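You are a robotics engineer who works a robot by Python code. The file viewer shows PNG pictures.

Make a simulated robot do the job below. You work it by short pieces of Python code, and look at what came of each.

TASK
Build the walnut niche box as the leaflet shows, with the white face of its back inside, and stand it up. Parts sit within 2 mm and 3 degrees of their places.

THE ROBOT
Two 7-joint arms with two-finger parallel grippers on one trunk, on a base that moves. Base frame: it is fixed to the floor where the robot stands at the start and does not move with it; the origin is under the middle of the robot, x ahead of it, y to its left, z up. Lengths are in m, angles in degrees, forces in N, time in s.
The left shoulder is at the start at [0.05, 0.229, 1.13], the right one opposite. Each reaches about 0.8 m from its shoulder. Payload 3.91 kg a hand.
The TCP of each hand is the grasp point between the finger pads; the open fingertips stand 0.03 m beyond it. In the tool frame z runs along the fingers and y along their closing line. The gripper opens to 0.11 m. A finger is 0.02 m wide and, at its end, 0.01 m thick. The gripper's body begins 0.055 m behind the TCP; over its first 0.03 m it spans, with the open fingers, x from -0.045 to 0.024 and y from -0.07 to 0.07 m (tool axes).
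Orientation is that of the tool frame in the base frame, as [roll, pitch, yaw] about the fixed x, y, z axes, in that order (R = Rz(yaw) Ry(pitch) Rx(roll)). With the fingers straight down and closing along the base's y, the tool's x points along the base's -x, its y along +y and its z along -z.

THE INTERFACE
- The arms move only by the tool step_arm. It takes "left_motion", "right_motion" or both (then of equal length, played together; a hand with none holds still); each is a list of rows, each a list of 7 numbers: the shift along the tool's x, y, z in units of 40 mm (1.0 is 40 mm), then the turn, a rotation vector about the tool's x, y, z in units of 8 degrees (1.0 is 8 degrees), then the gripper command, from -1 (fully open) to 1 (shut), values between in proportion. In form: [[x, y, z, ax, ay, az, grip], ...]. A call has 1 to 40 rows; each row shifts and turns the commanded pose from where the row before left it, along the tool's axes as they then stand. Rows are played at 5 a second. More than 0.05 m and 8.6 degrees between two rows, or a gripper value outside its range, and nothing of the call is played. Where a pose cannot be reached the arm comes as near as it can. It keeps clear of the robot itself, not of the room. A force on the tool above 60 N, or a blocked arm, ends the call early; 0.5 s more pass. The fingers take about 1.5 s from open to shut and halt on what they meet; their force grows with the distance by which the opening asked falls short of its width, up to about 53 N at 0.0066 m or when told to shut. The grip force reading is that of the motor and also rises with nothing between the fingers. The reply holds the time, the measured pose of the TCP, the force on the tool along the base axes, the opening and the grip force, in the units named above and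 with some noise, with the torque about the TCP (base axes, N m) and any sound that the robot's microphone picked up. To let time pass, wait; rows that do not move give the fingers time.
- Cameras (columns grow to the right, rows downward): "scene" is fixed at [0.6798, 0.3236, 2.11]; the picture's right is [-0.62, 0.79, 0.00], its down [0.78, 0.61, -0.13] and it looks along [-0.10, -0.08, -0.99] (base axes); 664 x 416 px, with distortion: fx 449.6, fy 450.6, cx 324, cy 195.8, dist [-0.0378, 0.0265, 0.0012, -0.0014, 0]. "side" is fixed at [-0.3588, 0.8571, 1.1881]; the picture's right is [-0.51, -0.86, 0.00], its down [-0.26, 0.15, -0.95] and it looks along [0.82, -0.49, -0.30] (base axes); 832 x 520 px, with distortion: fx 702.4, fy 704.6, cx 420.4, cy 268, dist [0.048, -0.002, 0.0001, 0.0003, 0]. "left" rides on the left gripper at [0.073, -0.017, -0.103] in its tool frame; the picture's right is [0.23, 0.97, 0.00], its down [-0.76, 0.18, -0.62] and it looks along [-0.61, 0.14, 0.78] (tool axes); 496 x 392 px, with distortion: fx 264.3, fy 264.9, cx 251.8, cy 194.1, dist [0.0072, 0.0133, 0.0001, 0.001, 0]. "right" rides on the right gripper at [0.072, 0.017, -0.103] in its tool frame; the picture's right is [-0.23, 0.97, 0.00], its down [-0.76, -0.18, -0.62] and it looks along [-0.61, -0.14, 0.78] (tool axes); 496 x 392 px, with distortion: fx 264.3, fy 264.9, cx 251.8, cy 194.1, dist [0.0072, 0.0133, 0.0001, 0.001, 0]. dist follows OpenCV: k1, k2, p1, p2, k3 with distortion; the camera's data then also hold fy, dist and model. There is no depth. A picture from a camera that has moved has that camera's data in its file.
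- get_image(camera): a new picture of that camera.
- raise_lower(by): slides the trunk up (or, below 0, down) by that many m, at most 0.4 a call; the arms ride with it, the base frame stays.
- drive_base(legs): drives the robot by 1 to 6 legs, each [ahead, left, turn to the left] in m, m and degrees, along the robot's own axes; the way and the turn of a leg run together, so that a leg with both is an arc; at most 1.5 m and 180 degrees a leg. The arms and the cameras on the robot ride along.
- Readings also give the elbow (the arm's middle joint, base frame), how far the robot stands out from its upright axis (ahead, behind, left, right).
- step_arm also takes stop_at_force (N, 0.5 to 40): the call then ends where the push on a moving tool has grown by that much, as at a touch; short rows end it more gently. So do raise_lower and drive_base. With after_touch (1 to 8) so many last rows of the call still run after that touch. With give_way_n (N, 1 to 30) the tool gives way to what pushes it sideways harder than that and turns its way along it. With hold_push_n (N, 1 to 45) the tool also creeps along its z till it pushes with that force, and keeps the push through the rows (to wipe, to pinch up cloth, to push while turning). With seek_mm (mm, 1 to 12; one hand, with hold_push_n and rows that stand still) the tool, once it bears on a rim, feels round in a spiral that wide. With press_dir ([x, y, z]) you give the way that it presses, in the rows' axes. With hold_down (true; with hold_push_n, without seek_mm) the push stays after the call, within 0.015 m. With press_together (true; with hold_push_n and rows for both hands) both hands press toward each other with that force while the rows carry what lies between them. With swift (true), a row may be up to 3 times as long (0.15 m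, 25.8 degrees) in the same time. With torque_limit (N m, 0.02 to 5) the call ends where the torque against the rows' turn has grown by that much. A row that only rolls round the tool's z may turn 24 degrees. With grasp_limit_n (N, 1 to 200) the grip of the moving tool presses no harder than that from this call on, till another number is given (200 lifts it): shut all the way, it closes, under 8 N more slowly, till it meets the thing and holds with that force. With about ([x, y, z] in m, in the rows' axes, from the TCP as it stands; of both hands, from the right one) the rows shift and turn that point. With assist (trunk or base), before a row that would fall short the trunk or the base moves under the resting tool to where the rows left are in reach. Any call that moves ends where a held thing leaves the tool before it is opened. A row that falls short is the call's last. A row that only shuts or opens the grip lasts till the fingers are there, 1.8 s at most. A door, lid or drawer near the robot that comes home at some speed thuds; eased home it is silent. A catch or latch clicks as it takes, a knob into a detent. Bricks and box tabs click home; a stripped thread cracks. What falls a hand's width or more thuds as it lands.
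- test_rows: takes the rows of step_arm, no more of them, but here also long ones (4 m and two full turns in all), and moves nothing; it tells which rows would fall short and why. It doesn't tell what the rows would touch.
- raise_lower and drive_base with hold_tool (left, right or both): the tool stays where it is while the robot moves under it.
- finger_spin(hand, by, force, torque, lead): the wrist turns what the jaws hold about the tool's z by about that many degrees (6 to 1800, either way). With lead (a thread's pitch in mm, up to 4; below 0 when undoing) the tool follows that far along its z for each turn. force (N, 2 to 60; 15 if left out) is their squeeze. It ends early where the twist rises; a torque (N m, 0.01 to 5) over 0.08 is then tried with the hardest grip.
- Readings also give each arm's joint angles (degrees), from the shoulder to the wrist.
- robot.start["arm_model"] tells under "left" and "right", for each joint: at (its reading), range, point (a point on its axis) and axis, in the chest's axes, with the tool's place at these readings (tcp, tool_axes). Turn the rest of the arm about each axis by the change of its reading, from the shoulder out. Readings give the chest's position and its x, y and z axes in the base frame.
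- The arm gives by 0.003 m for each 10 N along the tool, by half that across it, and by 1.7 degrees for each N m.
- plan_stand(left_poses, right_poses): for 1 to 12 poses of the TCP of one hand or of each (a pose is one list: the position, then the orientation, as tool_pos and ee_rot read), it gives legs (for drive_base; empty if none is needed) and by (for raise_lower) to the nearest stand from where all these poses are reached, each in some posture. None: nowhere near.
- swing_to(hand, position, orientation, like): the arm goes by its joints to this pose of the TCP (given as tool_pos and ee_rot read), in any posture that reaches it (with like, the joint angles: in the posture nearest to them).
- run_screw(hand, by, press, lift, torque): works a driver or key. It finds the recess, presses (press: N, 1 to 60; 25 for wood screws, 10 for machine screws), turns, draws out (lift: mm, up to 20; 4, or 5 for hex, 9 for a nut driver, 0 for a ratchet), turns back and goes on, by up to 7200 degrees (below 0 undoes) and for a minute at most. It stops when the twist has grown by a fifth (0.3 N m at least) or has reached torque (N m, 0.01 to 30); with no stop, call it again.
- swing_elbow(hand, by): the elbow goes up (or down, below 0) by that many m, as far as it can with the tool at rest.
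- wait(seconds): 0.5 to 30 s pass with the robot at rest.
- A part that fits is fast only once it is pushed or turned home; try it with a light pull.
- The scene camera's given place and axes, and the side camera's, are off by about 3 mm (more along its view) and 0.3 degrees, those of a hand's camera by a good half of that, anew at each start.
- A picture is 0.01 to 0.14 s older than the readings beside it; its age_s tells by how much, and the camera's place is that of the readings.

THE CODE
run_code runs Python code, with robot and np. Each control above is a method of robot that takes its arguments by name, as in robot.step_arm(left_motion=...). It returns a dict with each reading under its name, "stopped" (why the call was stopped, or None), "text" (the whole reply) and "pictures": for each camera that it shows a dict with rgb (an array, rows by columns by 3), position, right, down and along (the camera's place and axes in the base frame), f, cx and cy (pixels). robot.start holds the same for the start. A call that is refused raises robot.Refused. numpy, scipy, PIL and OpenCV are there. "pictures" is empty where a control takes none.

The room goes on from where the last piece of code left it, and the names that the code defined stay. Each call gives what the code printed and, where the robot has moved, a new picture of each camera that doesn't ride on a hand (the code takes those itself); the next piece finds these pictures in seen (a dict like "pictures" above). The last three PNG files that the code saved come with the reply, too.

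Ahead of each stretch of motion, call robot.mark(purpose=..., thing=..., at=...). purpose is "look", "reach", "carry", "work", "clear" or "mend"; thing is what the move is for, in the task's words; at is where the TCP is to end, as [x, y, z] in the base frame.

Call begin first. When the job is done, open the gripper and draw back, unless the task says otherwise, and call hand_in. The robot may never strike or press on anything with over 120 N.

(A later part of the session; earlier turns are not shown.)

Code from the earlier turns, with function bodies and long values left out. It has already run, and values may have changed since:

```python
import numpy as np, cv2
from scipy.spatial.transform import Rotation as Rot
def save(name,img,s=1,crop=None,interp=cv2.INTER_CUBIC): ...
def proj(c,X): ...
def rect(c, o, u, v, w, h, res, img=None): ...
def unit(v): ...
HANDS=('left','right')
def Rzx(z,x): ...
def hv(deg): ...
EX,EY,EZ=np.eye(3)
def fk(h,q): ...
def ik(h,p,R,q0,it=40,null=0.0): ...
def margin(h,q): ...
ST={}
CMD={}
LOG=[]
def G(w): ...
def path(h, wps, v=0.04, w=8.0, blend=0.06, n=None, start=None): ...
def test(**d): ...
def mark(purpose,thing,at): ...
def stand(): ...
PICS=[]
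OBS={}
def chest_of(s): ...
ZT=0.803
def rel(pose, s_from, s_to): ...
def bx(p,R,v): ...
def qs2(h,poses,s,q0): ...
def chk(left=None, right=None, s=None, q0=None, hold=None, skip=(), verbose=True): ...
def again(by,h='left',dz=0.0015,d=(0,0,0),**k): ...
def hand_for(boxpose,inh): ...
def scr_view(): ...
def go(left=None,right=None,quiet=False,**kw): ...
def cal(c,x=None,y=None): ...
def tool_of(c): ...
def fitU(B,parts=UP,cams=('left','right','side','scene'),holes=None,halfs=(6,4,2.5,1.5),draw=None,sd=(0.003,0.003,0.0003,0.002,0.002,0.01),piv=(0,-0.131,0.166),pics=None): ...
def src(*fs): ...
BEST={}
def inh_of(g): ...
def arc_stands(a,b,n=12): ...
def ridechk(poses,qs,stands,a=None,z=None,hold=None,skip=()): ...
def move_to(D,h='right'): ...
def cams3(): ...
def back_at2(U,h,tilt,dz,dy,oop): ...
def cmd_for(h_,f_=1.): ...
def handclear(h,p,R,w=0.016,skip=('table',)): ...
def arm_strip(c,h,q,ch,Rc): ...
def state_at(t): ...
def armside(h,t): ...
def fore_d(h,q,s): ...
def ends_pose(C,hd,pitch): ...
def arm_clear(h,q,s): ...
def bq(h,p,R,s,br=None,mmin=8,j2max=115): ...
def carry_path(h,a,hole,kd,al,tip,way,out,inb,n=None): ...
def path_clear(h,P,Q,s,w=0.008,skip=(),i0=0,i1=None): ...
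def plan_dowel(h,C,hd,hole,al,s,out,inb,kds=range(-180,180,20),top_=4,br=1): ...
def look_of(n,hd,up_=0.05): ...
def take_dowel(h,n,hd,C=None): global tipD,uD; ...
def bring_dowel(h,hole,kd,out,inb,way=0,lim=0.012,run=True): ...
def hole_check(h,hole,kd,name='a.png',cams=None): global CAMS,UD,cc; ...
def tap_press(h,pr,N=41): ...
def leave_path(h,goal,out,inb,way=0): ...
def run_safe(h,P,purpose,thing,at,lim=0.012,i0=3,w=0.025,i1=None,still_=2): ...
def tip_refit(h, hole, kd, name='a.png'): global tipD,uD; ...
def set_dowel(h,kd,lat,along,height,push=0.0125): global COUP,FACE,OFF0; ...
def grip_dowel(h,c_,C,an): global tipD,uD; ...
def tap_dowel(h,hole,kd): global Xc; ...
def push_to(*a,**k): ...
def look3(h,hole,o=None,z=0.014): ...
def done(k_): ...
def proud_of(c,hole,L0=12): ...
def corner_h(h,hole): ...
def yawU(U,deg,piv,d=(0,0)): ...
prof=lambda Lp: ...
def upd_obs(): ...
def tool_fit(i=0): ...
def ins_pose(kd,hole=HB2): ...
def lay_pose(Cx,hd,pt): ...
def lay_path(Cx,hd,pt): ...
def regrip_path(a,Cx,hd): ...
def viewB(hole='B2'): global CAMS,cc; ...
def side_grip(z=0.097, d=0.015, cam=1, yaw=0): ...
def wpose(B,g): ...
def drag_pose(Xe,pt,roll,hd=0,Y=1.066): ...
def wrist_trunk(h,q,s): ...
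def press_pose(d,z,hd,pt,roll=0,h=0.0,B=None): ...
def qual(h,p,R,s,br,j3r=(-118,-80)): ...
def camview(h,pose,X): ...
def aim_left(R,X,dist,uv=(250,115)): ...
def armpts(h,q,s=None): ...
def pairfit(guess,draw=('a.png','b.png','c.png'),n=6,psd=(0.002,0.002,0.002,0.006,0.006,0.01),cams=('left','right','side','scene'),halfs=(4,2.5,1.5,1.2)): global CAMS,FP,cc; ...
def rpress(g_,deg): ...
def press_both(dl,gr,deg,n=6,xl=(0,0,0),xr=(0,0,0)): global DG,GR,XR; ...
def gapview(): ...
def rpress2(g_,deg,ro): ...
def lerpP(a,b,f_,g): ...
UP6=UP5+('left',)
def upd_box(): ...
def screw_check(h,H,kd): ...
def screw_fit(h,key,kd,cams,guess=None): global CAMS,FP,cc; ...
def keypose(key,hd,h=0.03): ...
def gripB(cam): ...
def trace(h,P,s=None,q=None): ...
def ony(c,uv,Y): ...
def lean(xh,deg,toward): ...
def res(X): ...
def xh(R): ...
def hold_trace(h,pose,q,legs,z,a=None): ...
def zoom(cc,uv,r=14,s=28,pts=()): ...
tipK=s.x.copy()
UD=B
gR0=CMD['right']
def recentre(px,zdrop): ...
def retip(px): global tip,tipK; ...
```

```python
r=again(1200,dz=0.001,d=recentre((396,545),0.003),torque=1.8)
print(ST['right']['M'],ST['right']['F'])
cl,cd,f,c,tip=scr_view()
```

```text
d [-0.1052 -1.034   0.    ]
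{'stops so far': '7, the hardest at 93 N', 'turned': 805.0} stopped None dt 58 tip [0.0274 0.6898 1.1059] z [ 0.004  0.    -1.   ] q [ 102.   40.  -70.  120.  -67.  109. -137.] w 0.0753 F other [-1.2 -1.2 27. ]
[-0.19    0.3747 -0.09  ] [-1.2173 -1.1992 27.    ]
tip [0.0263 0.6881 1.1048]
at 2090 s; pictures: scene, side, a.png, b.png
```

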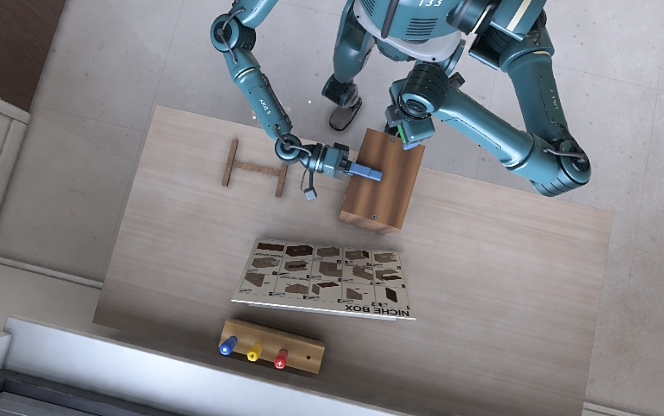

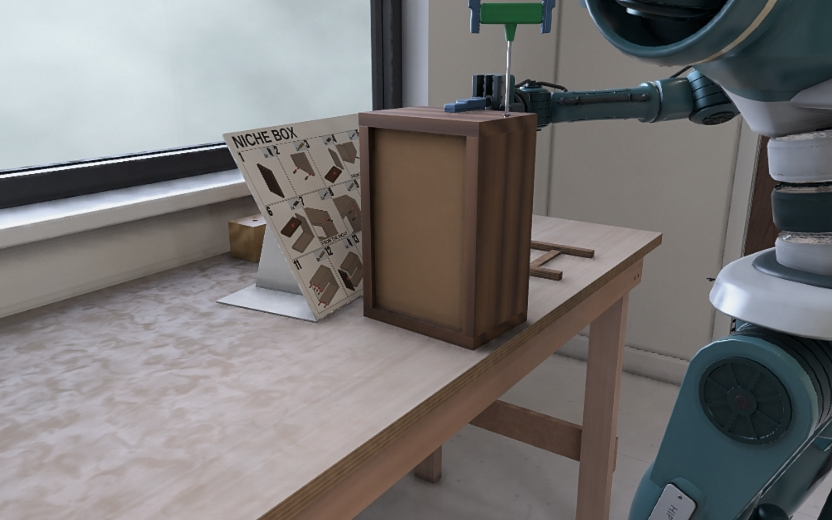

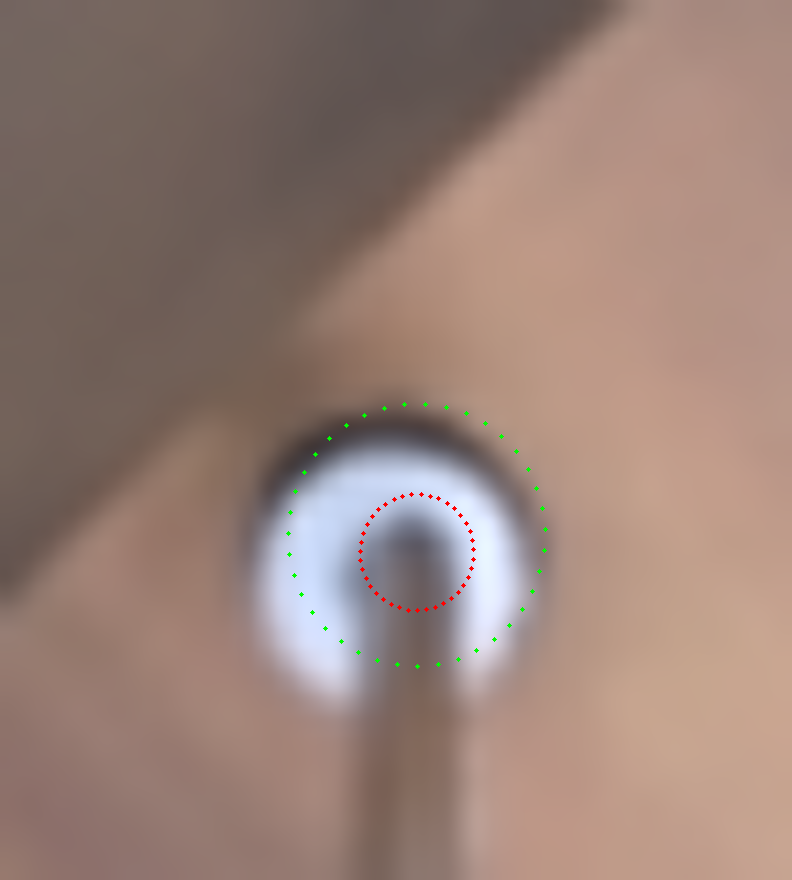

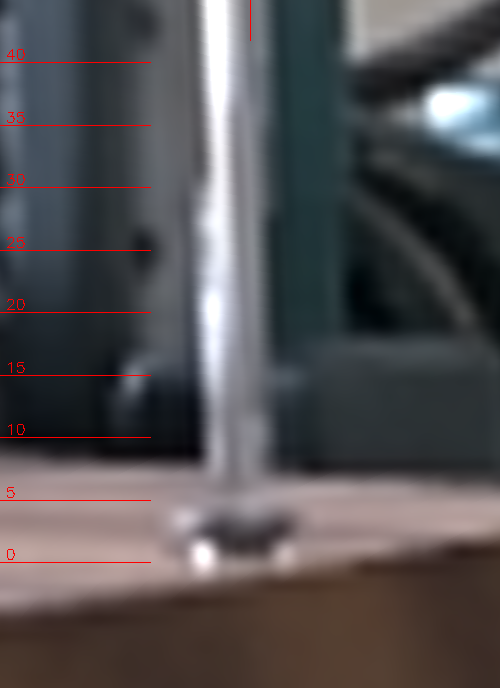

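```python
r=again(700,dz=0.002,d=recentre((392,578),0.002),torque=1.8)
print(ST['right']['M'],ST['right']['F'],ST['left']['F'],ST['left']['M'])
cl,cd,f,c,tip=scr_view()
```

```text
d [ 0.3997 -1.8333  0.    ]
{'stops so far': '7, the hardest at 93 N', 'turned': 427.0} stopped the twist has grown dt 39 tip [0.0266 0.6864 1.0954] z [ 0.005 -0.017 -1.   ] q [108.  43. -79. 122. -66. 101. -75.] w 0.0753 F other [-0.2 -0.  25.9]
[-0.0371  0.3479 -0.21  ] [-0.2235 -0.0066 25.9   ] [-0.6771  0.2037  1.2   ] [ 0.1007  0.0746 -0.17  ]
tip [0.0275 0.688  1.094 ]
at 2130 s; pictures: scene, side, a.png, b.png
```

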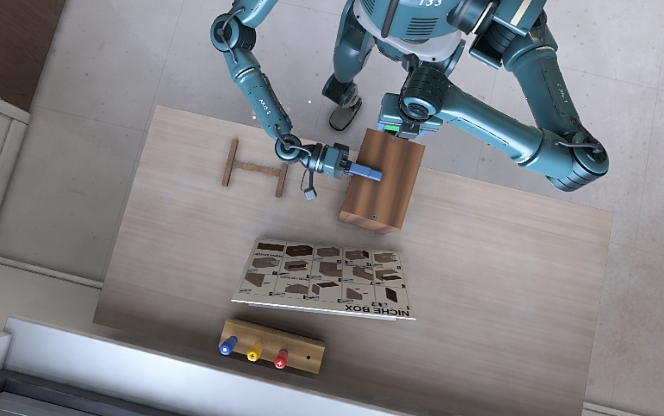

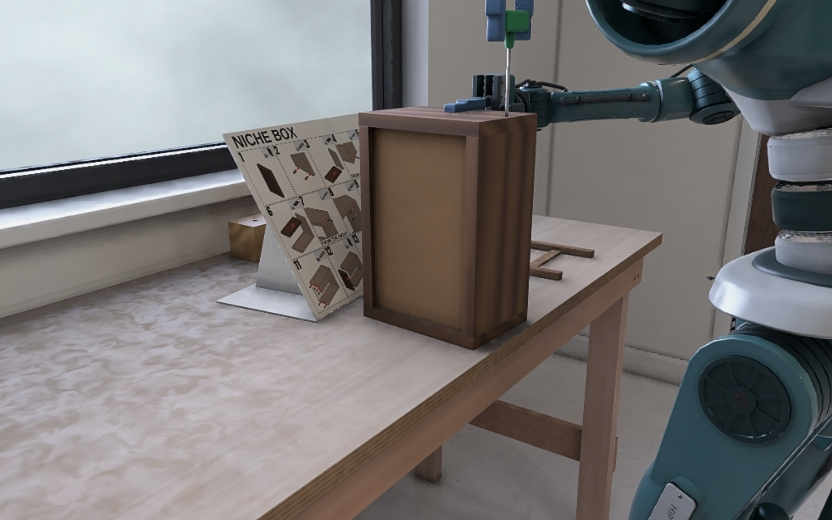

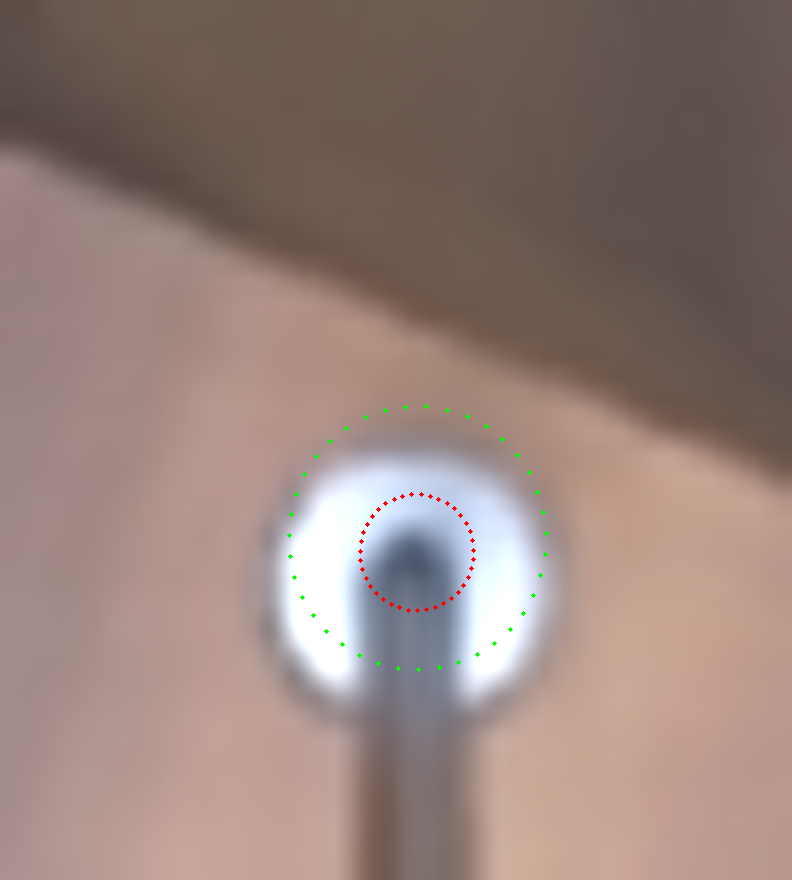

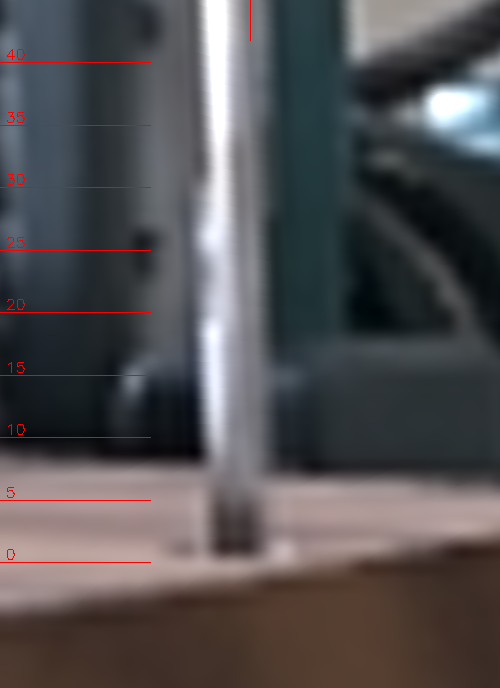

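```python
gapview()
TL,TR,BL=np.array([0.412,0.828,1.064]),np.array([0.466,0.411,1.064]),np.array([0.26,0.812,0.806])
ex=unit(TR-TL); ey=unit(BL-TL); n_=np.cross(ey,ex); W_=np.linalg.norm(TR-TL); H_=np.linalg.norm(BL-TL)
tgtP=TL+ex*W_*0.78+ey*H_*0.82
sc=[]
for i,P in enumerate(PICS):
    if P['name'] in HANDS:
        v=tgtP-P['position']; z=v@P['along']
        if z>0.05:
            uv=np.ravel(proj(cal(P),tgtP))
            if 40<uv[0]<456 and 20<uv[1]<215 and (-v)@n_*np.sign(n_[2])>0: sc.append((abs(unit(v)@n_)/np.linalg.norm(v)**2,i))
sc.sort(reverse=True); print(sc[:8])
ims=[np.clip(rect(cal(PICS[i]),TL+ex*W_*0.36+ey*H_*0.6,ex,ey,W_*0.66,H_*0.42,0.0003),0,255).astype(np.uint8) for _,i in sc[:4]]
save('b.png',np.vstack([np.hstack(ims[:2]),np.hstack(ims[2:])]))
```

```text
[(np.float64(4.545687475404086), 286), (np.float64(4.4392783192251235), 287), (np.float64(4.0045304059778), 285), (np.float64(3.776803121664866), 277), (np.float64(3.7088524452105864), 273), (np.float64(3.6636636811759202), 269), (np.float64(3.387269874506613), 284), (np.float64(3.2754451558993476), 11)]
at 2130 s; pictures: a.png, b.png
```

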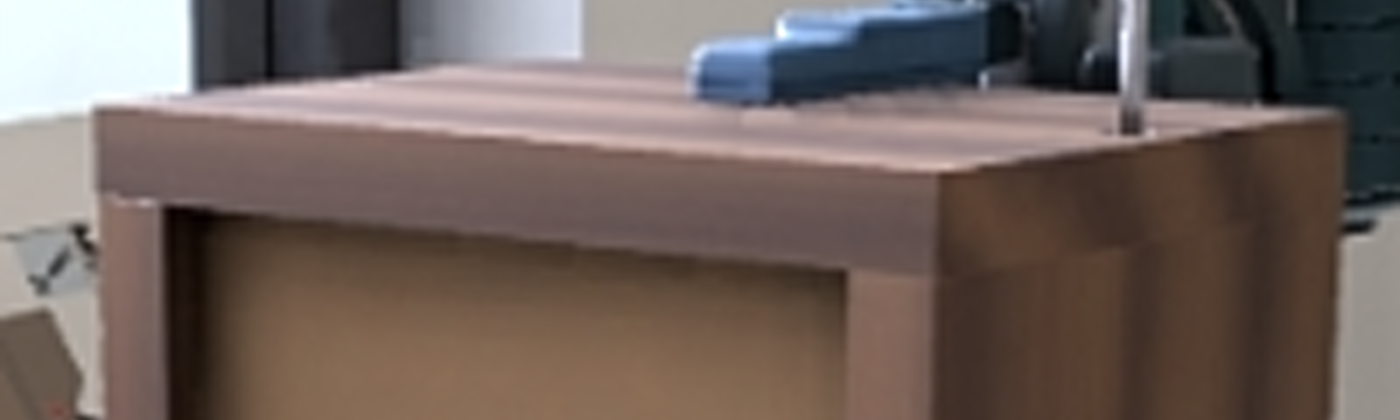

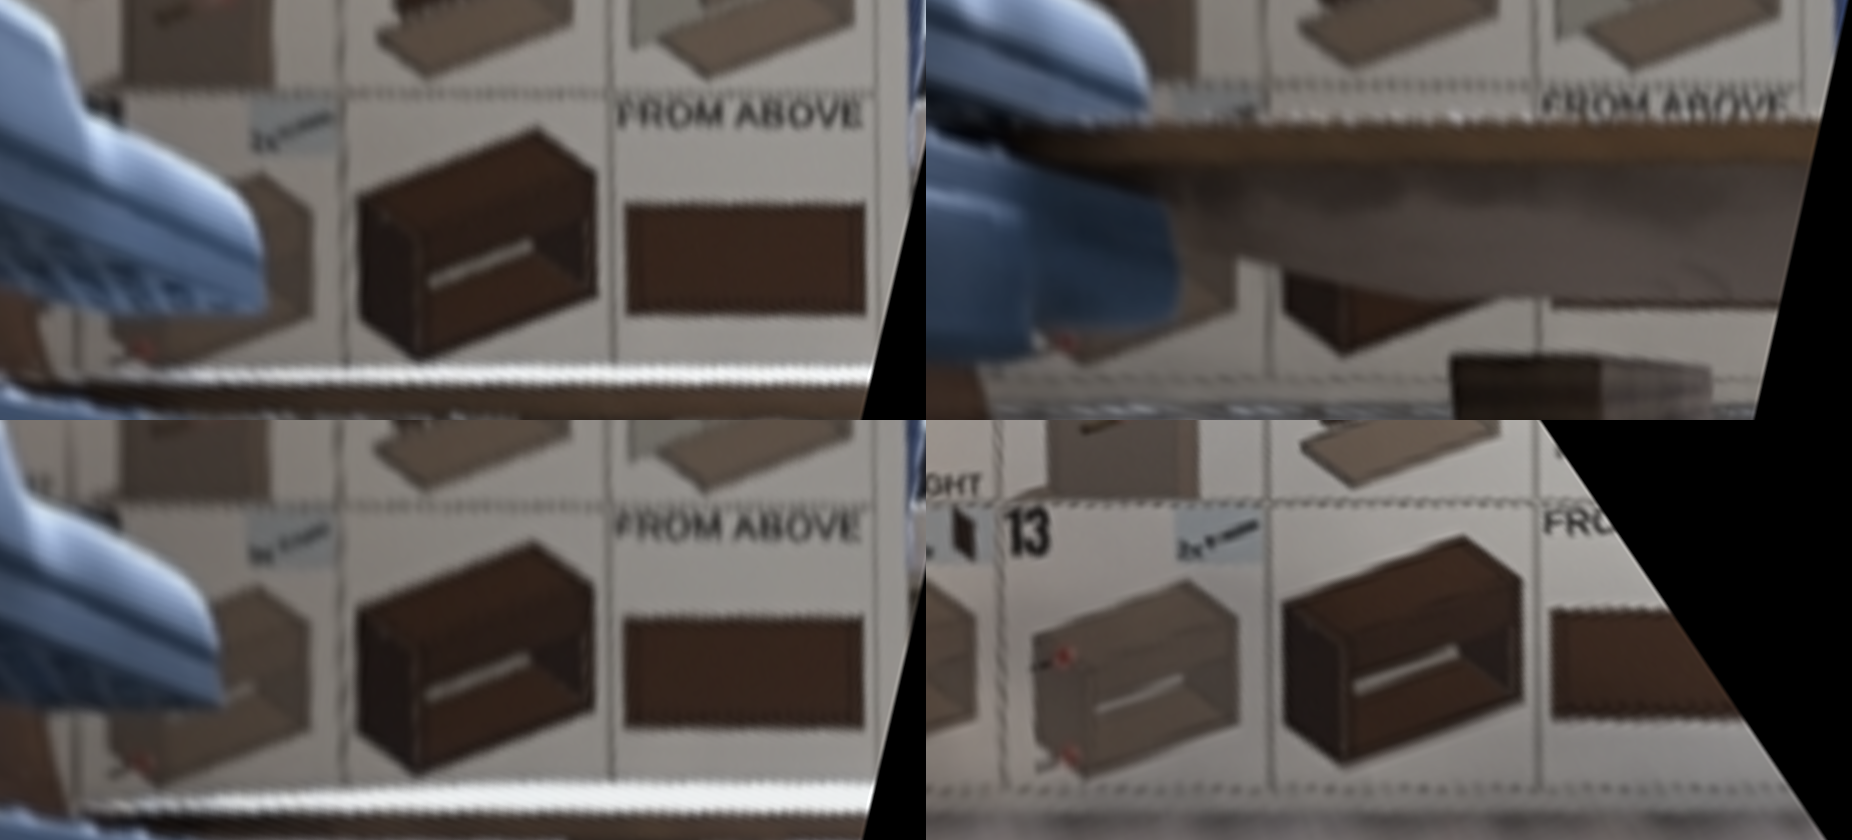

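```python
OBS.pop('scrB',None); OBS.pop('scrT',None)
B,cs_,cc=fitU(UD,parts=UP6,holes=[],cams=('right','left','side','scene'),halfs=(5,3,2,1.5),piv=(-0.273,-0.1,0.1))
UD=B; upd_box(); print(UD[0],UD[1].round(3),list(OBS))
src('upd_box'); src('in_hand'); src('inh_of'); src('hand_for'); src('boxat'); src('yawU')
tp,tR=tool_of(cc[0]); print('tool',tp,ST['right']['p'],CMD['right'][0],gR0[0]); print('grip in box',UD[1].T@(tp-UD[0]),(UD[1].T@tR).round(3))
```

```text
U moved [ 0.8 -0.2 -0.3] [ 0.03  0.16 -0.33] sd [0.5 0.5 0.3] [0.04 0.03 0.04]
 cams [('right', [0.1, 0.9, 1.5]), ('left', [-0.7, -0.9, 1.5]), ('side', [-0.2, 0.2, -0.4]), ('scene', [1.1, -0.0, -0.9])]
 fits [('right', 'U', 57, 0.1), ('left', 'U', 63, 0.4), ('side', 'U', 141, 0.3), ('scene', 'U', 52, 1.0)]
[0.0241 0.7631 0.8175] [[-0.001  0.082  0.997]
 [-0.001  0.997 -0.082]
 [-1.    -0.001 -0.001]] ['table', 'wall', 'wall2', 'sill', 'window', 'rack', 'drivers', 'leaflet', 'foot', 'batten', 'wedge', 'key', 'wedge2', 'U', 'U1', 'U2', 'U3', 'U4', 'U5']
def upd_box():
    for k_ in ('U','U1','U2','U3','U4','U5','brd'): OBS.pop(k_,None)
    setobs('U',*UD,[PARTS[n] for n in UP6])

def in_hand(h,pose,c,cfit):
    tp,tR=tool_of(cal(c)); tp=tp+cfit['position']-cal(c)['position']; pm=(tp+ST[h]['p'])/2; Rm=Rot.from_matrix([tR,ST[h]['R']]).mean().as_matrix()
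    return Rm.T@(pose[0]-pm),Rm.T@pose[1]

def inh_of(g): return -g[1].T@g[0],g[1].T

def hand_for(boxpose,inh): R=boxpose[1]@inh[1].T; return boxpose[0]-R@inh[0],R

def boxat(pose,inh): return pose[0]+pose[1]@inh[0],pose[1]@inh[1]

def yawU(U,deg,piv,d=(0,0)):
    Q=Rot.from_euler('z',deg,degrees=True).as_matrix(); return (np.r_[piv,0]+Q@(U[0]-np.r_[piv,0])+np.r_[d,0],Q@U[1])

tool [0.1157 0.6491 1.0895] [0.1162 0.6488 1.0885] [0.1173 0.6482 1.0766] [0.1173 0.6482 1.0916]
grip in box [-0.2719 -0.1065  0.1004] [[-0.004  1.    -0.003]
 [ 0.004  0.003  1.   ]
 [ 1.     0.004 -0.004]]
at 2130 s; pictures: none, as the robot has not moved
```

```python
inhR=inh_of((UD[1].T@(gR0[0]+[0,0,-0.0012]-UD[0]),UD[1].T@gR0[1]))
cen0=bx(*UD,(0.018,-0.07,0.1)); yaw0=np.degrees(np.arctan2(UD[1][1,2],UD[1][0,2])); print(cen0,yaw0)
def yaw_poses(cen1,yawT=-90,n=14,h=0.012):
    out=[]; sp=np.ones(n); sp[0]=sp[-1]=0.5
    for f_ in np.cumsum(sp)/sp.sum():
        Bq=yawU(UD,(yawT-yaw0)*f_,cen0[:2],(np.array(cen1)-cen0[:2])*f_); out.append((Bq[0]+EZ*h,Bq[1]))
    return out
def tip_poses(B1,angs):
    pv=bx(*B1,(0.018,-0.07,0.)); ax=B1[1][:,1]; out=[]
    for a in angs:
        Q=Rot.from_rotvec(-ax*np.radians(a)).as_matrix(); out.append((pv+Q@(B1[0]-pv),Q@B1[1]))
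    return out
cen1=(0.125,0.61); Yp=yaw_poses(cen1); B1=(Yp[-1][0]-EZ*0.012,Yp[-1][1]); Tp=tip_poses(B1,np.linspace(0,90,16)); print(Tp[-1][0],Tp[-1][1].round(2))
HY=[hand_for(b,inhR)+(1.,) for b in Yp]; HT=[hand_for(b,inhR)+(1.,) for b in Tp]
back=[(HT[-1][0]-HT[-1][1][:,2]*d_,HT[-1][1],G(0.04)) for d_ in (0.03,0.06,0.09)]
print(HY[-1][0],HT[-1][0],HT[-1][1].round(2))
def hold_q(h,pose,q,s1,z0,a=None):
    a=a or stand(); m=999; m6=999
    for i,s in enumerate(arc_stands(a,s1[:3],8)):
        s=s+(z0+(s1[3]-z0)*(i+1)/8,); ch,Rc=chest_of(s); q,e=ik(h,Rc.T@(pose[0]-ch),Rc.T@pose[1],q,it=20,null=0.1); m=min(m,margin(h,q)); m6=min(m6,abs(q[5]))
        if e>0.003: return None
    return q,m,m6
res1=[];res2=[]; z0=ST['chest'][2]
rY=qs2('right',HY,None,ST['right']['q']); print('yaw here',None if rY is None else {k:v for k,v in rY.items() if k!='Q'})
for X in (-0.36,-0.42,-0.48):
  for Y in (0.82,0.88,0.94,1.0):
    for hd in (-30,-18,-5,10,25):
      for z in (z0,1.16):
        s=(X,Y,hd,z)
        if rY:
            a=hold_q('right',HT[0],rY['q'],s,z0)
            if a:
                r_=qs2('right',HT+back,s,a[0])
                if r_: res1.append((min(r_['m'],round(a[1]),rY['m']),min(r_['m6'],round(a[2]),rY['m6']),r_['jump'],np.round(s,2).tolist(),r_['q'].round(0).tolist()))
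        a=hold_q('right',gR0,ST['right']['q'],s,z0)
        if a:
            r_=qs2('right',HY+HT+back,s,a[0])
            if r_: res2.append((min(r_['m'],round(a[1])),min(r_['m6'],round(a[2])),r_['jump'],np.round(s,2).tolist(),r_['q'].round(0).tolist()))
for nm,R_ in (('yaw first',res1),('drive first',res2)):
    print(nm,len(R_))
    for x in sorted(R_,key=lambda x:-min(x[0],x[1]+5))[:12]: print(x)
```

```text
[0.1181 0.6852 0.7995] -4.687918601038121
[0.195  0.728  0.7995] [[-0.  1.  0.]
 [-1.  0. -0.]
 [-0. -0.  1.]]
[0.0881 0.6077 1.1024] [0.0879 1.0008 0.9019] [[ 0.   -0.01  1.  ]
 [ 0.01 -1.   -0.01]
 [ 1.    0.01 -0.  ]]
yaw here {'q': array([ 42.0212,  11.7244, -83.8095, 118.4983, -41.3826, -80.2013, -16.8552]), 'm': 22, 'tr': 123, 'm6': 4, 'j2': 31, 'jump': 11}
yaw first 56
(9, 4, 13, [-0.36, 0.88, -5.0, 1.26], [17.0, -10.0, -91.0, 70.0, -73.0, -83.0, -81.0])
(11, 4, 11, [-0.36, 0.94, -18.0, 1.26], [20.0, -5.0, -97.0, 77.0, -71.0, -76.0, -81.0])
(12, 4, 8, [-0.36, 0.94, -18.0, 1.16], [32.0, -5.0, -101.0, 97.0, -57.0, -88.0, -94.0])
(10, 4, 14, [-0.36, 0.94, -5.0, 1.26], [17.0, 2.0, -90.0, 83.0, -73.0, -83.0, -82.0])
(12, 4, 9, [-0.36, 1.0, -30.0, 1.26], [25.0, -1.0, -101.0, 82.0, -69.0, -68.0, -79.0])
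(14, 4, 6, [-0.36, 1.0, -30.0, 1.16], [39.0, -2.0, -106.0, 101.0, -52.0, -81.0, -91.0])
(19, 4, 12, [-0.36, 1.0, -18.0, 1.26], [23.0, 5.0, -97.0, 87.0, -70.0, -76.0, -80.0])
(12, 4, 9, [-0.36, 1.0, -18.0, 1.16], [36.0, 5.0, -101.0, 106.0, -56.0, -88.0, -93.0])
(10, 4, 15, [-0.36, 1.0, -5.0, 1.26], [17.0, 12.0, -88.0, 93.0, -74.0, -81.0, -82.0])
(11, 4, 9, [-0.42, 0.88, -5.0, 1.16], [37.0, -9.0, -94.0, 84.0, -53.0, -90.0, -91.0])
(10, 4, 14, [-0.42, 0.88, 10.0, 1.26], [23.0, -1.0, -82.0, 74.0, -67.0, -87.0, -80.0])
(9, 4, 7, [-0.42, 0.94, -18.0, 1.16], [38.0, -8.0, -97.0, 88.0, -52.0, -82.0, -91.0])
drive first 21
(14, 5, 22, [-0.42, 1.0, -5.0, 1.16], [25.0, 12.0, -81.0, 106.0, -61.0, -79.0, -98.0])
(13, 5, 16, [-0.48, 0.94, -5.0, 1.16], [51.0, -0.0, -100.0, 87.0, -39.0, -90.0, -81.0])
(12, 4, 11, [-0.36, 1.0, -18.0, 1.16], [38.0, 5.0, -104.0, 106.0, -54.0, -90.0, -92.0])
(9, 5, 13, [-0.42, 0.94, -18.0, 1.16], [39.0, -8.0, -99.0, 88.0, -50.0, -83.0, -90.0])
(9, 3, 12, [-0.36, 0.88, -5.0, 1.26], [14.0, -10.0, -86.0, 70.0, -78.0, -79.0, -82.0])
(12, 3, 11, [-0.36, 0.94, -18.0, 1.16], [36.0, -6.0, -104.0, 97.0, -54.0, -91.0, -92.0])
(14, 3, 11, [-0.42, 0.94, -5.0, 1.16], [35.0, 2.0, -91.0, 96.0, -55.0, -89.0, -93.0])
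(12, 3, 13, [-0.48, 0.82, 10.0, 1.16], [41.0, -9.0, -83.0, 73.0, -50.0, -90.0, -88.0])
(7, 5, 11, [-0.48, 0.88, -5.0, 1.16], [44.0, -11.0, -93.0, 75.0, -46.0, -84.0, -85.0])
(6, 5, 12, [-0.36, 0.94, -30.0, 1.16], [20.0, -9.0, -95.0, 92.0, -65.0, -69.0, -100.0])
(11, 1, 10, [-0.36, 0.94, -18.0, 1.26], [16.0, -5.0, -92.0, 77.0, -76.0, -72.0, -82.0])
(10, 1, 26, [-0.36, 0.94, -5.0, 1.26], [-2.0, -2.0, -67.0, 83.0, -95.0, -63.0, -84.0])
at 2130 s; pictures: none, as the robot has not moved
```

```python
print(len(LOG),[k for k in LOG[-1].keys()][:30])
for h in HANDS:
    k=h+'_joint angles'; L=[l for l in LOG if k in l]
    for a,b in zip(L,L[1:]):
        if a[k][5]*b[k][5]<0 or abs(a[k][4]-b[k][4])>100: print(h,a['time_s'],b['time_s'],np.round(a[k]).tolist(),np.round(b[k]).tolist())
print(rY['Q'].round(0))
test(right=HY)
```

```text
342 ['stopped', 'text', 'time_s', 'left_tool_pos', 'left_ee_rot', 'left_force', 'left_wrist_torque', 'left_grip_width', 'left_grip_force', 'left_joint angles', 'left_elbow', 'right_tool_pos', 'right_ee_rot', 'right_force', 'right_wrist_torque', 'right_grip_width', 'right_grip_force', 'right_joint angles', 'right_elbow', 'trunk travel left (down, up)', 'robot x, y, heading', 'stands out', 'chest position', 'chest axes', 'stops so far', 'turned']
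left 7.9 16.7 [82.0, 86.0, -102.0, 114.0, -99.0, 72.0, -88.0] [14.0, 89.0, -105.0, 104.0, 62.0, 84.0, -103.0]
left 20.9 27.8 [17.0, 87.0, -98.0, 108.0, 66.0, 72.0, -105.0] [104.0, 49.0, -96.0, 99.0, -80.0, 93.0, -130.0]
left 1114.3 1117.6 [110.0, 58.0, -80.0, 88.0, -82.0, 102.0, 11.0] [63.0, 20.0, -93.0, 104.0, -62.0, -24.0, 124.0]
left 1120.3 1125.1 [62.0, 2.0, -89.0, 79.0, -71.0, -19.0, 134.0] [105.0, 13.0, -104.0, 79.0, -46.0, 51.0, 93.0]
left 1374.8 1377.8 [73.0, 57.0, -113.0, 24.0, -4.0, 49.0, -86.0] [85.0, 119.0, -114.0, 118.0, -108.0, 34.0, 11.0]
right 33.5 37.0 [-23.0, 136.0, 30.0, 115.0, -51.0, 73.0, -139.0] [46.0, 49.0, -74.0, 114.0, 1.0, -40.0, -108.0]
right 618.0 620.7 [89.0, 34.0, -114.0, 69.0, -8.0, -20.0, -45.0] [60.0, 81.0, -83.0, 63.0, 33.0, 43.0, -34.0]
right 777.8 781.9 [120.0, 86.0, -103.0, 51.0, -34.0, 94.0, -75.0] [49.0, 55.0, -83.0, 132.0, -24.0, -71.0, -89.0]
right 1085.6 1091.4 [42.0, -11.0, -75.0, 68.0, -42.0, -92.0, -90.0] [63.0, 112.0, -81.0, 116.0, -27.0, 8.0, -64.0]
right 1135.1 1140.1 [63.0, 112.0, -81.0, 117.0, -28.0, 8.0, -63.0] [72.0, -0.0, -101.0, 110.0, 18.0, -91.0, -84.0]
right 1189.3 1191.2 [71.0, 67.0, -74.0, 124.0, 114.0, -32.0, -34.0] [83.0, 52.0, -108.0, 115.0, 54.0, 20.0, 20.0]
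right 1210.4 1213.4 [86.0, 68.0, -115.0, 121.0, 45.0, 24.0, 25.0] [44.0, 58.0, -88.0, 111.0, -53.0, -45.0, 28.0]
right 1237.0 1241.9 [78.0, 11.0, -84.0, 110.0, -8.0, -82.0, 82.0] [62.0, 56.0, -62.0, 75.0, 119.0, -94.0, 88.0]
right 1416.0 1419.5 [86.0, 29.0, -55.0, 97.0, 102.0, -79.0, -14.0] [27.0, 11.0, -87.0, 94.0, -65.0, -61.0, 6.0]
right 1467.6 1471.3 [91.0, 30.0, -126.0, 117.0, -63.0, -40.0, -127.0] [65.0, 89.0, -104.0, 105.0, -77.0, 70.0, -133.0]
[[ 60.  21. -77.  87. -28.  37.  -1.]
 [ 58.  25. -78.  94. -29.  27.   0.]
 [ 58.  27. -79. 100. -31.  17.   2.]
 [ 57.  30. -81. 105. -32.   7.   3.]
 [ 58.  31. -84. 110. -33.  -4.   4.]
 [ 59.  31. -87. 114. -32. -15.   3.]
 [ 59.  31. -88. 117. -31. -26.   1.]
 [ 57.  30. -89. 120. -30. -36.  -2.]
 [ 55.  28. -89. 121. -30. -45.  -5.]
 [ 53.  25. -88. 122. -31. -54.  -8.]
 [ 50.  21. -87. 122. -33. -63. -10.]
 [ 47.  18. -86. 121. -36. -71. -13.]
 [ 44.  14. -85. 120. -39. -78. -15.]
 [ 42.  12. -84. 118. -41. -80. -17.]]
test(14 rows): every row is in reach
at 2130 s; pictures: scene, side
```

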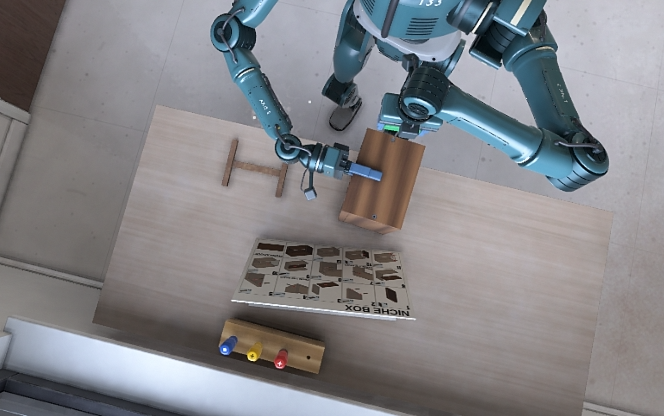

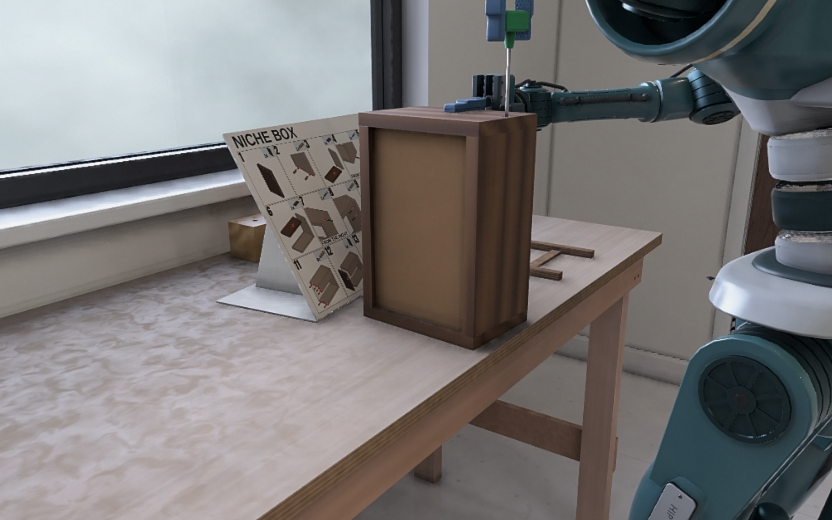

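```python
def trunk_gap(h,Q,s):
    ch,Rc=chest_of(s); g=9
    for q in Q:
        W=fk(h,q)[2]@Rc.T+ch; f_=np.linspace(0,1,9)[:,None]; X=np.vstack([W[3]+f_*(W[5]-W[3]),W[6]]); g=min(g,np.linalg.norm((X-ch)[:,:2],axis=1).min())
    return round(float(g),3)
print('yaw here trunk gap',trunk_gap('right',rY['Q'],None))
res1=[]
for X in (-0.43,-0.46,-0.49):
  for Y in (0.94,0.98,1.02,1.06):
    for hd in (-25,-18,-8,2):
      for z in (z0,1.19):
        s=(X,Y,hd,z); a=hold_q('right',HT[0],rY['q'],s,z0)
        if a:
            r_=qs2('right',HT+back,s,a[0])
            if r_: res1.append((min(r_['m'],round(a[1])),trunk_gap('right',r_['Q'],s),r_['jump'],np.round(s,2).tolist(),a[0].round(0).tolist(),r_['Q'][15].round(0).tolist()))
for x in sorted(res1,key=lambda x:-x[0])[:22]: print(x)
```

```text
yaw here trunk gap 0.235
(23, 0.242, 9, [-0.43, 1.06, -18.0, 1.26], [44.0, 55.0, -57.0, 93.0, -45.0, -15.0, 20.0], [43.0, 1.0, -98.0, 67.0, -55.0, -63.0, -64.0])
(22, 0.272, 7, [-0.46, 1.06, -18.0, 1.19], [58.0, 54.0, -64.0, 92.0, -15.0, -16.0, -3.0], [55.0, 2.0, -100.0, 75.0, -41.0, -65.0, -70.0])
(22, 0.285, 11, [-0.49, 1.02, -8.0, 1.26], [43.0, 59.0, -58.0, 94.0, -41.0, -23.0, 20.0], [46.0, -1.0, -95.0, 56.0, -51.0, -63.0, -62.0])
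(22, 0.298, 8, [-0.49, 1.06, -18.0, 1.19], [61.0, 49.0, -65.0, 85.0, -14.0, -14.0, -5.0], [56.0, -1.0, -101.0, 67.0, -40.0, -61.0, -67.0])
(22, 0.298, 12, [-0.49, 1.06, -8.0, 1.26], [41.0, 61.0, -53.0, 89.0, -50.0, -17.0, 29.0], [46.0, 6.0, -94.0, 62.0, -52.0, -62.0, -61.0])
(21, 0.235, 7, [-0.43, 1.02, -18.0, 1.19], [55.0, 57.0, -63.0, 104.0, -15.0, -24.0, -4.0], [51.0, -1.0, -100.0, 77.0, -42.0, -70.0, -74.0])
(21, 0.243, 7, [-0.43, 1.06, -25.0, 1.19], [61.0, 49.0, -67.0, 92.0, -12.0, -15.0, -7.0], [54.0, -2.0, -103.0, 76.0, -42.0, -65.0, -71.0])
(21, 0.261, 12, [-0.46, 1.02, -8.0, 1.26], [40.0, 64.0, -59.0, 101.0, -43.0, -26.0, 23.0], [43.0, 2.0, -94.0, 64.0, -53.0, -66.0, -66.0])
(21, 0.272, 14, [-0.46, 1.06, -8.0, 1.26], [38.0, 66.0, -55.0, 96.0, -52.0, -20.0, 33.0], [43.0, 9.0, -93.0, 70.0, -54.0, -65.0, -65.0])
(21, 0.294, 8, [-0.49, 1.02, -8.0, 1.19], [52.0, 63.0, -59.0, 100.0, -18.0, -24.0, 1.0], [54.0, 4.0, -96.0, 72.0, -40.0, -69.0, -71.0])
(20, 0.225, 12, [-0.43, 0.98, -8.0, 1.26], [39.0, 66.0, -61.0, 111.0, -40.0, -35.0, 18.0], [39.0, -2.0, -93.0, 64.0, -55.0, -70.0, -69.0])
(20, 0.245, 6, [-0.43, 1.06, -18.0, 1.19], [55.0, 60.0, -62.0, 99.0, -17.0, -17.0, -1.0], [52.0, 5.0, -100.0, 82.0, -43.0, -69.0, -73.0])
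(20, 0.267, 10, [-0.46, 1.06, -18.0, 1.26], [47.0, 50.0, -57.0, 87.0, -43.0, -12.0, 16.0], [46.0, -3.0, -99.0, 59.0, -53.0, -60.0, -61.0])
(20, 0.286, 8, [-0.49, 0.98, -8.0, 1.19], [52.0, 60.0, -60.0, 104.0, -16.0, -31.0, -3.0], [53.0, -3.0, -96.0, 66.0, -40.0, -69.0, -72.0])
(20, 0.284, 13, [-0.49, 0.98, 2.0, 1.26], [36.0, 73.0, -59.0, 106.0, -42.0, -37.0, 27.0], [43.0, 4.0, -89.0, 61.0, -52.0, -69.0, -66.0])
(20, 0.303, 8, [-0.49, 1.06, -8.0, 1.19], [51.0, 66.0, -57.0, 95.0, -21.0, -17.0, 6.0], [54.0, 11.0, -96.0, 78.0, -41.0, -67.0, -71.0])
(19, 0.234, 14, [-0.43, 1.02, -8.0, 1.26], [38.0, 70.0, -59.0, 107.0, -46.0, -29.0, 27.0], [39.0, 5.0, -92.0, 71.0, -56.0, -69.0, -69.0])
(19, 0.245, 16, [-0.43, 1.06, -8.0, 1.26], [36.0, 72.0, -56.0, 102.0, -55.0, -24.0, 38.0], [39.0, 12.0, -91.0, 76.0, -57.0, -68.0, -68.0])
(19, 0.26, 9, [-0.46, 0.98, -8.0, 1.19], [49.0, 65.0, -59.0, 111.0, -18.0, -33.0, 0.0], [51.0, -0.0, -96.0, 73.0, -42.0, -73.0, -75.0])
(19, 0.262, 7, [-0.46, 1.02, -18.0, 1.19], [58.0, 52.0, -64.0, 97.0, -14.0, -22.0, -6.0], [53.0, -4.0, -101.0, 70.0, -41.0, -66.0, -71.0])
(19, 0.276, 12, [-0.49, 0.94, 2.0, 1.26], [37.0, 69.0, -60.0, 109.0, -37.0, -42.0, 18.0], [43.0, -4.0, -90.0, 52.0, -51.0, -69.0, -65.0])
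(19, 0.292, 15, [-0.49, 1.02, 2.0, 1.26], [35.0, 77.0, -58.0, 102.0, -49.0, -32.0, 37.0], [42.0, 11.0, -87.0, 68.0, -53.0, -68.0, -66.0])
at 2130 s; pictures: none, as the robot has not moved
```

```python
sT2=(-0.48,1.02,-8)
p,R,_=CMD['left']; print(xh(R))
park=(np.array([0.165,1.03,1.30]),lean(-85,25,37),1.)
PL=[(p+EZ*0.004,R,1.),(p+EZ*0.013,R,1.)]+path('left',[(p+[0.004,0.025,0.055],Rzx(-EZ,hv(xh(R)+8)),1.),park],start=(p+EZ*0.013,R,1.),v=0.035,w=8.2,blend=0.03)
pR,RR,_=CMD['right']; zc=gR0[0][2]-0.0015   # about where the hand bears nothing
upR=(np.r_[pR[:2],zc+0.021],RR,1.)
PR=[(np.r_[pR[:2],z_],RR,1.) for z_ in [pR[2],pR[2]+0.003,pR[2]+0.007,zc-0.003,zc,zc,zc,zc+0.002,zc+0.006,zc+0.011,zc+0.016,zc+0.019,zc+0.021]]
PR+= [upR]*(len(PL)-len(PR))
for P in PL: print((P[0]+P[1]@tipK).round(3),end=' ')
q=chk(left=PL,right=PR); test(left=PL,right=PR); print(len(PL),len(PR))
skipU=('U','U1','U2','U3','U4','U5')
chk(left=[park],right=HY,q0={'left':q['left']},hold=('right',inhR,UP6),skip=skipU)
ridechk({'left':park},{'left':q['left']},[sT2])
s0=tuple(stand())+(z0,); a=hold_q('right',HT[0],rY['q'],sT2+(z0,),z0)
chk(left=[rel(park,s0,sT2+(z0,))],right=HT,s=sT2+(z0,),q0={'left':q['left'],'right':a[0]},hold=('right',inhR,UP6),skip=skipU)
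```

```text
-175.47172288228768
[0.027 0.686 1.099] [0.027 0.686 1.108] [0.028 0.696 1.123] [0.033 0.717 1.147] [0.05  0.746 1.153] [0.068 0.776 1.155] [0.086 0.808 1.158] [0.104 0.84  1.161] [0.122 0.873 1.165] [0.139 0.906 1.168] [0.155 0.94  1.172] [0.171 0.974 1.176] [0.186 1.009 1.179] [0.201 1.044 1.183] [0.208 1.062 1.185]   left n 15 err 0.0036 margin 2 jump 7 j2max 82 q [ 166.   82. -131.  106.  -97.  113.  -54.] el [-0.1   1.15  1.32]
  right n 15 err 0.0000 margin 42 jump 2 j2max 20 q [ 60.  19. -75.  84. -30.  42.   2.] el [-0.13  0.27  1.12]
   {'l-arm': (0.211, ('wrist', 'U5', 0)), 'l-hand': (0.18, ('hand', 'U5', 0)), 'l-finger': (0.096, ('finger', 'U5', 0)), 'r-arm': (0.052, ('wrist', 'U5', 0)), 'r-hand': (0.022, ('hand', 'U5', 0)), 'r-finger': (-0.009, ('finger', 'U5', 4)), 'l-r': (0.11, ('finger', 'hand', 0))}
test(15 rows): every row is in reach
15 15
  left n 14 err 0.0036 margin 2 jump 2 j2max 82 q [ 168.   81. -133.  106.  -97.  113.  -54.] el [-0.1   1.15  1.32]
  right n 14 err 0.0000 margin 22 jump 11 j2max 31 q [ 42.  12. -84. 118. -41. -80. -17.] el [-0.17  0.32  1.03]
   {'l-arm': (0.434, ('wrist', 'leaflet', 0)), 'l-hand': (0.389, ('hand', 'leaflet', 0)), 'l-finger': (0.361, ('finger', 'leaflet', 13)), 'r-arm': (0.222, ('upper', 'table', 13)), 'r-hand': (0.18, ('hand', 'wedge2', 0)), 'r-finger': (0.252, ('finger', 'wedge2', 0)), 'l-r': (0.205, ('upper', 'fore', 13)), 'load-table': (0.011, ('side', 'table', 0)), 'load-obs': (0.034, ('side', 'leaflet', 3)), 'load-trunk': (0.16, ('left', 4)), 'load-l': (0.237, ('left', 'upper', 0)), 'load-r': (0.052, ('left', 'wrist', 0))}
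 ride {'larm': (0.261, 'u:U5'), 'lhand': (0.326, 'h:U5'), 'lfinger': (0.354, 'f:U5')}
  left n 16 err 0.0037 margin 2 jump 2 j2max 82 q [ 168.   81. -133.  106.  -97.  113.  -54.] el [-0.33  1.54  1.32]
  right n 16 err 0.0000 margin 23 jump 11 j2max 61 q [ 45.   0. -94.  59. -52. -64. -63.] el [-0.24  0.77  1.04]
   {'l-arm': (0.543, ('upper', 'table', 0)), 'l-hand': (0.535, ('hand', 'table', 15)), 'l-finger': (0.474, ('finger', 'table', 0)), 'r-arm': (0.063, ('wrist', 'table', 15)), 'r-hand': (0.057, ('hand', 'table', 15)), 'r-finger': (0.091, ('finger', 'table', 15)), 'l-r': (0.328, ('upper', 'upper', 15)), 'load-table': (-0.001, ('side', 'table', 0)), 'load-obs': (0.063, ('bottom', 'leaflet', 14)), 'load-trunk': (0.365, ('left', 13)), 'load-l': (0.502, ('left', 'hand', 14)), 'load-r': (0.052, ('left', 'wrist', 0))}
at 2130 s; pictures: scene, side
```

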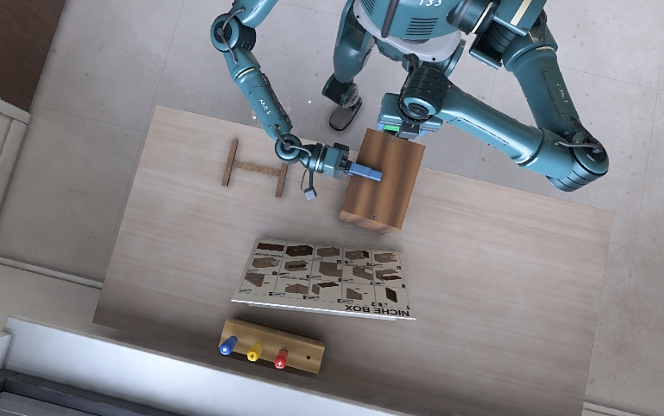

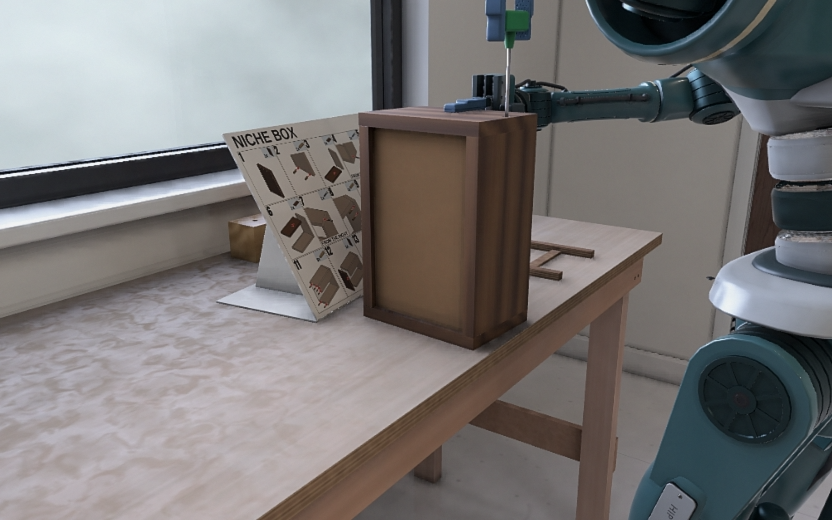

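```python
park=(np.array([0.21,1.03,1.25]),lean(-85,32,30),1.)
PL=[(p+EZ*0.004,R,1.),(p+EZ*0.013,R,1.)]+path('left',[(p+[0.004,0.025,0.052],Rzx(-EZ,hv(xh(R)+8)),1.),park],start=(p+EZ*0.013,R,1.),v=0.035,w=8.2,blend=0.03)
PR=PR[:13]+[upR]*(len(PL)-13)
print([(P[0]+P[1]@tipK).round(3).tolist() for P in PL])
q=chk(left=PL,right=PR)
if BEST['info']['left'][0]<0.002 and test(left=PL,right=PR):
    mark('clear','hex key',park[0]); r=go(left=PL[:6],right=PR[:6],quiet=True) if False else go(left=PL+[park]*2,right=PR+[upR]*2)
    B,cs_,cc=fitU((UD[0]+EZ*0.011,UD[1]),parts=UP6,holes=[],cams=('right','side','scene'),halfs=(6,4,2.5,1.5),piv=(-0.273,-0.1,0.1),sd=(0.003,0.003,0.004,0.02,0.02,0.01))
    print('corner heights',[round((bx(*B,(0.018,y,z))[2]-ZT)*1e3,1) for y in (-0.14,0) for z in (0,0.2)])
```

```text
[[0.027, 0.686, 1.099], [0.027, 0.686, 1.108], [0.028, 0.697, 1.123], [0.036, 0.719, 1.145], [0.058, 0.747, 1.145], [0.082, 0.777, 1.144], [0.106, 0.808, 1.142], [0.13, 0.839, 1.142], [0.153, 0.872, 1.141], [0.176, 0.905, 1.141], [0.198, 0.939, 1.141], [0.219, 0.974, 1.141], [0.239, 1.01, 1.142], [0.259, 1.045, 1.142], [0.268, 1.063, 1.143]]
  left n 15 err 0.0000 margin 12 jump 7 j2max 86 q [ 139.   86. -112.  109. -109.  101.  -53.] el [-0.09  1.15  1.28]
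  right n 15 err 0.0000 margin 42 jump 2 j2max 20 q [ 60.  19. -75.  84. -30.  42.   2.] el [-0.13  0.27  1.12]
   {'l-arm': (0.211, ('wrist', 'U5', 0)), 'l-hand': (0.18, ('hand', 'U5', 0)), 'l-finger': (0.096, ('finger', 'U5', 0)), 'r-arm': (0.052, ('wrist', 'U5', 0)), 'r-hand': (0.022, ('hand', 'U5', 0)), 'r-finger': (-0.009, ('finger', 'U5', 4)), 'l-r': (0.11, ('finger', 'hand', 0))}
test(15 rows): every row is in reach
t 2134.5 stopped None chest [-0.3273  0.6603  1.263 ] head -17.5 {'left_mean force': [-0.26, 0.06, -0.7], 'right_mean force': [0.28, -0.1, -17.94], "left joints allow a turn about the tool's z of": [120.0, -220.0], "right joints allow a turn about the tool's z of": [230.0, -190.0], 'stops so far': '7, the hardest at 93 N'}
  left p [0.207  1.03   1.2502] z [ 0.462  0.266 -0.846] x [ 0.146 -0.964 -0.223] err mm [-3.   0.   0.2] deg [-0.  -0.3  0.1]
     F [-0.5  0.3 -0.7] M [ 0.01 -0.04  0.01] w 0.0753 gf 51.5 q [ 111.   88.  -83.  111. -110.  103.  -52.] el [-0.092  1.152  1.275]
  right p [0.1176 0.6474 1.1105] z [ 0.08   0.997 -0.007] x [ 0.997 -0.08   0.003] err mm [ 0.3 -0.8 -0.6] deg [-0.   0.1 -0.1]
     F [ -0.3  -0.6 -18.4] M [-0.6   0.13  0.01] w 0.0179 gf 53.1 q [ 61.  20. -77.  85. -27.  41.  -0.] el [-0.127  0.261  1.124]
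U moved [ 0.1 -0.2  2.9] [-0.48 -0.06 -0.06] sd [0.6 0.7 0.6] [0.09 0.06 0.05]
 cams [('right', [-0.3, -0.1, -0.7]), ('side', [-0.8, 0.7, 1.5]), ('scene', [1.2, -0.5, -0.6])]
 fits [('right', 'U', 18, 0.2), ('side', 'U', 89, 0.4), ('scene', 'U', 55, 0.9)]
corner heights [np.float64(13.5), np.float64(13.7), np.float64(12.2), np.float64(12.4)]
at 2135 s; pictures: scene, side
```

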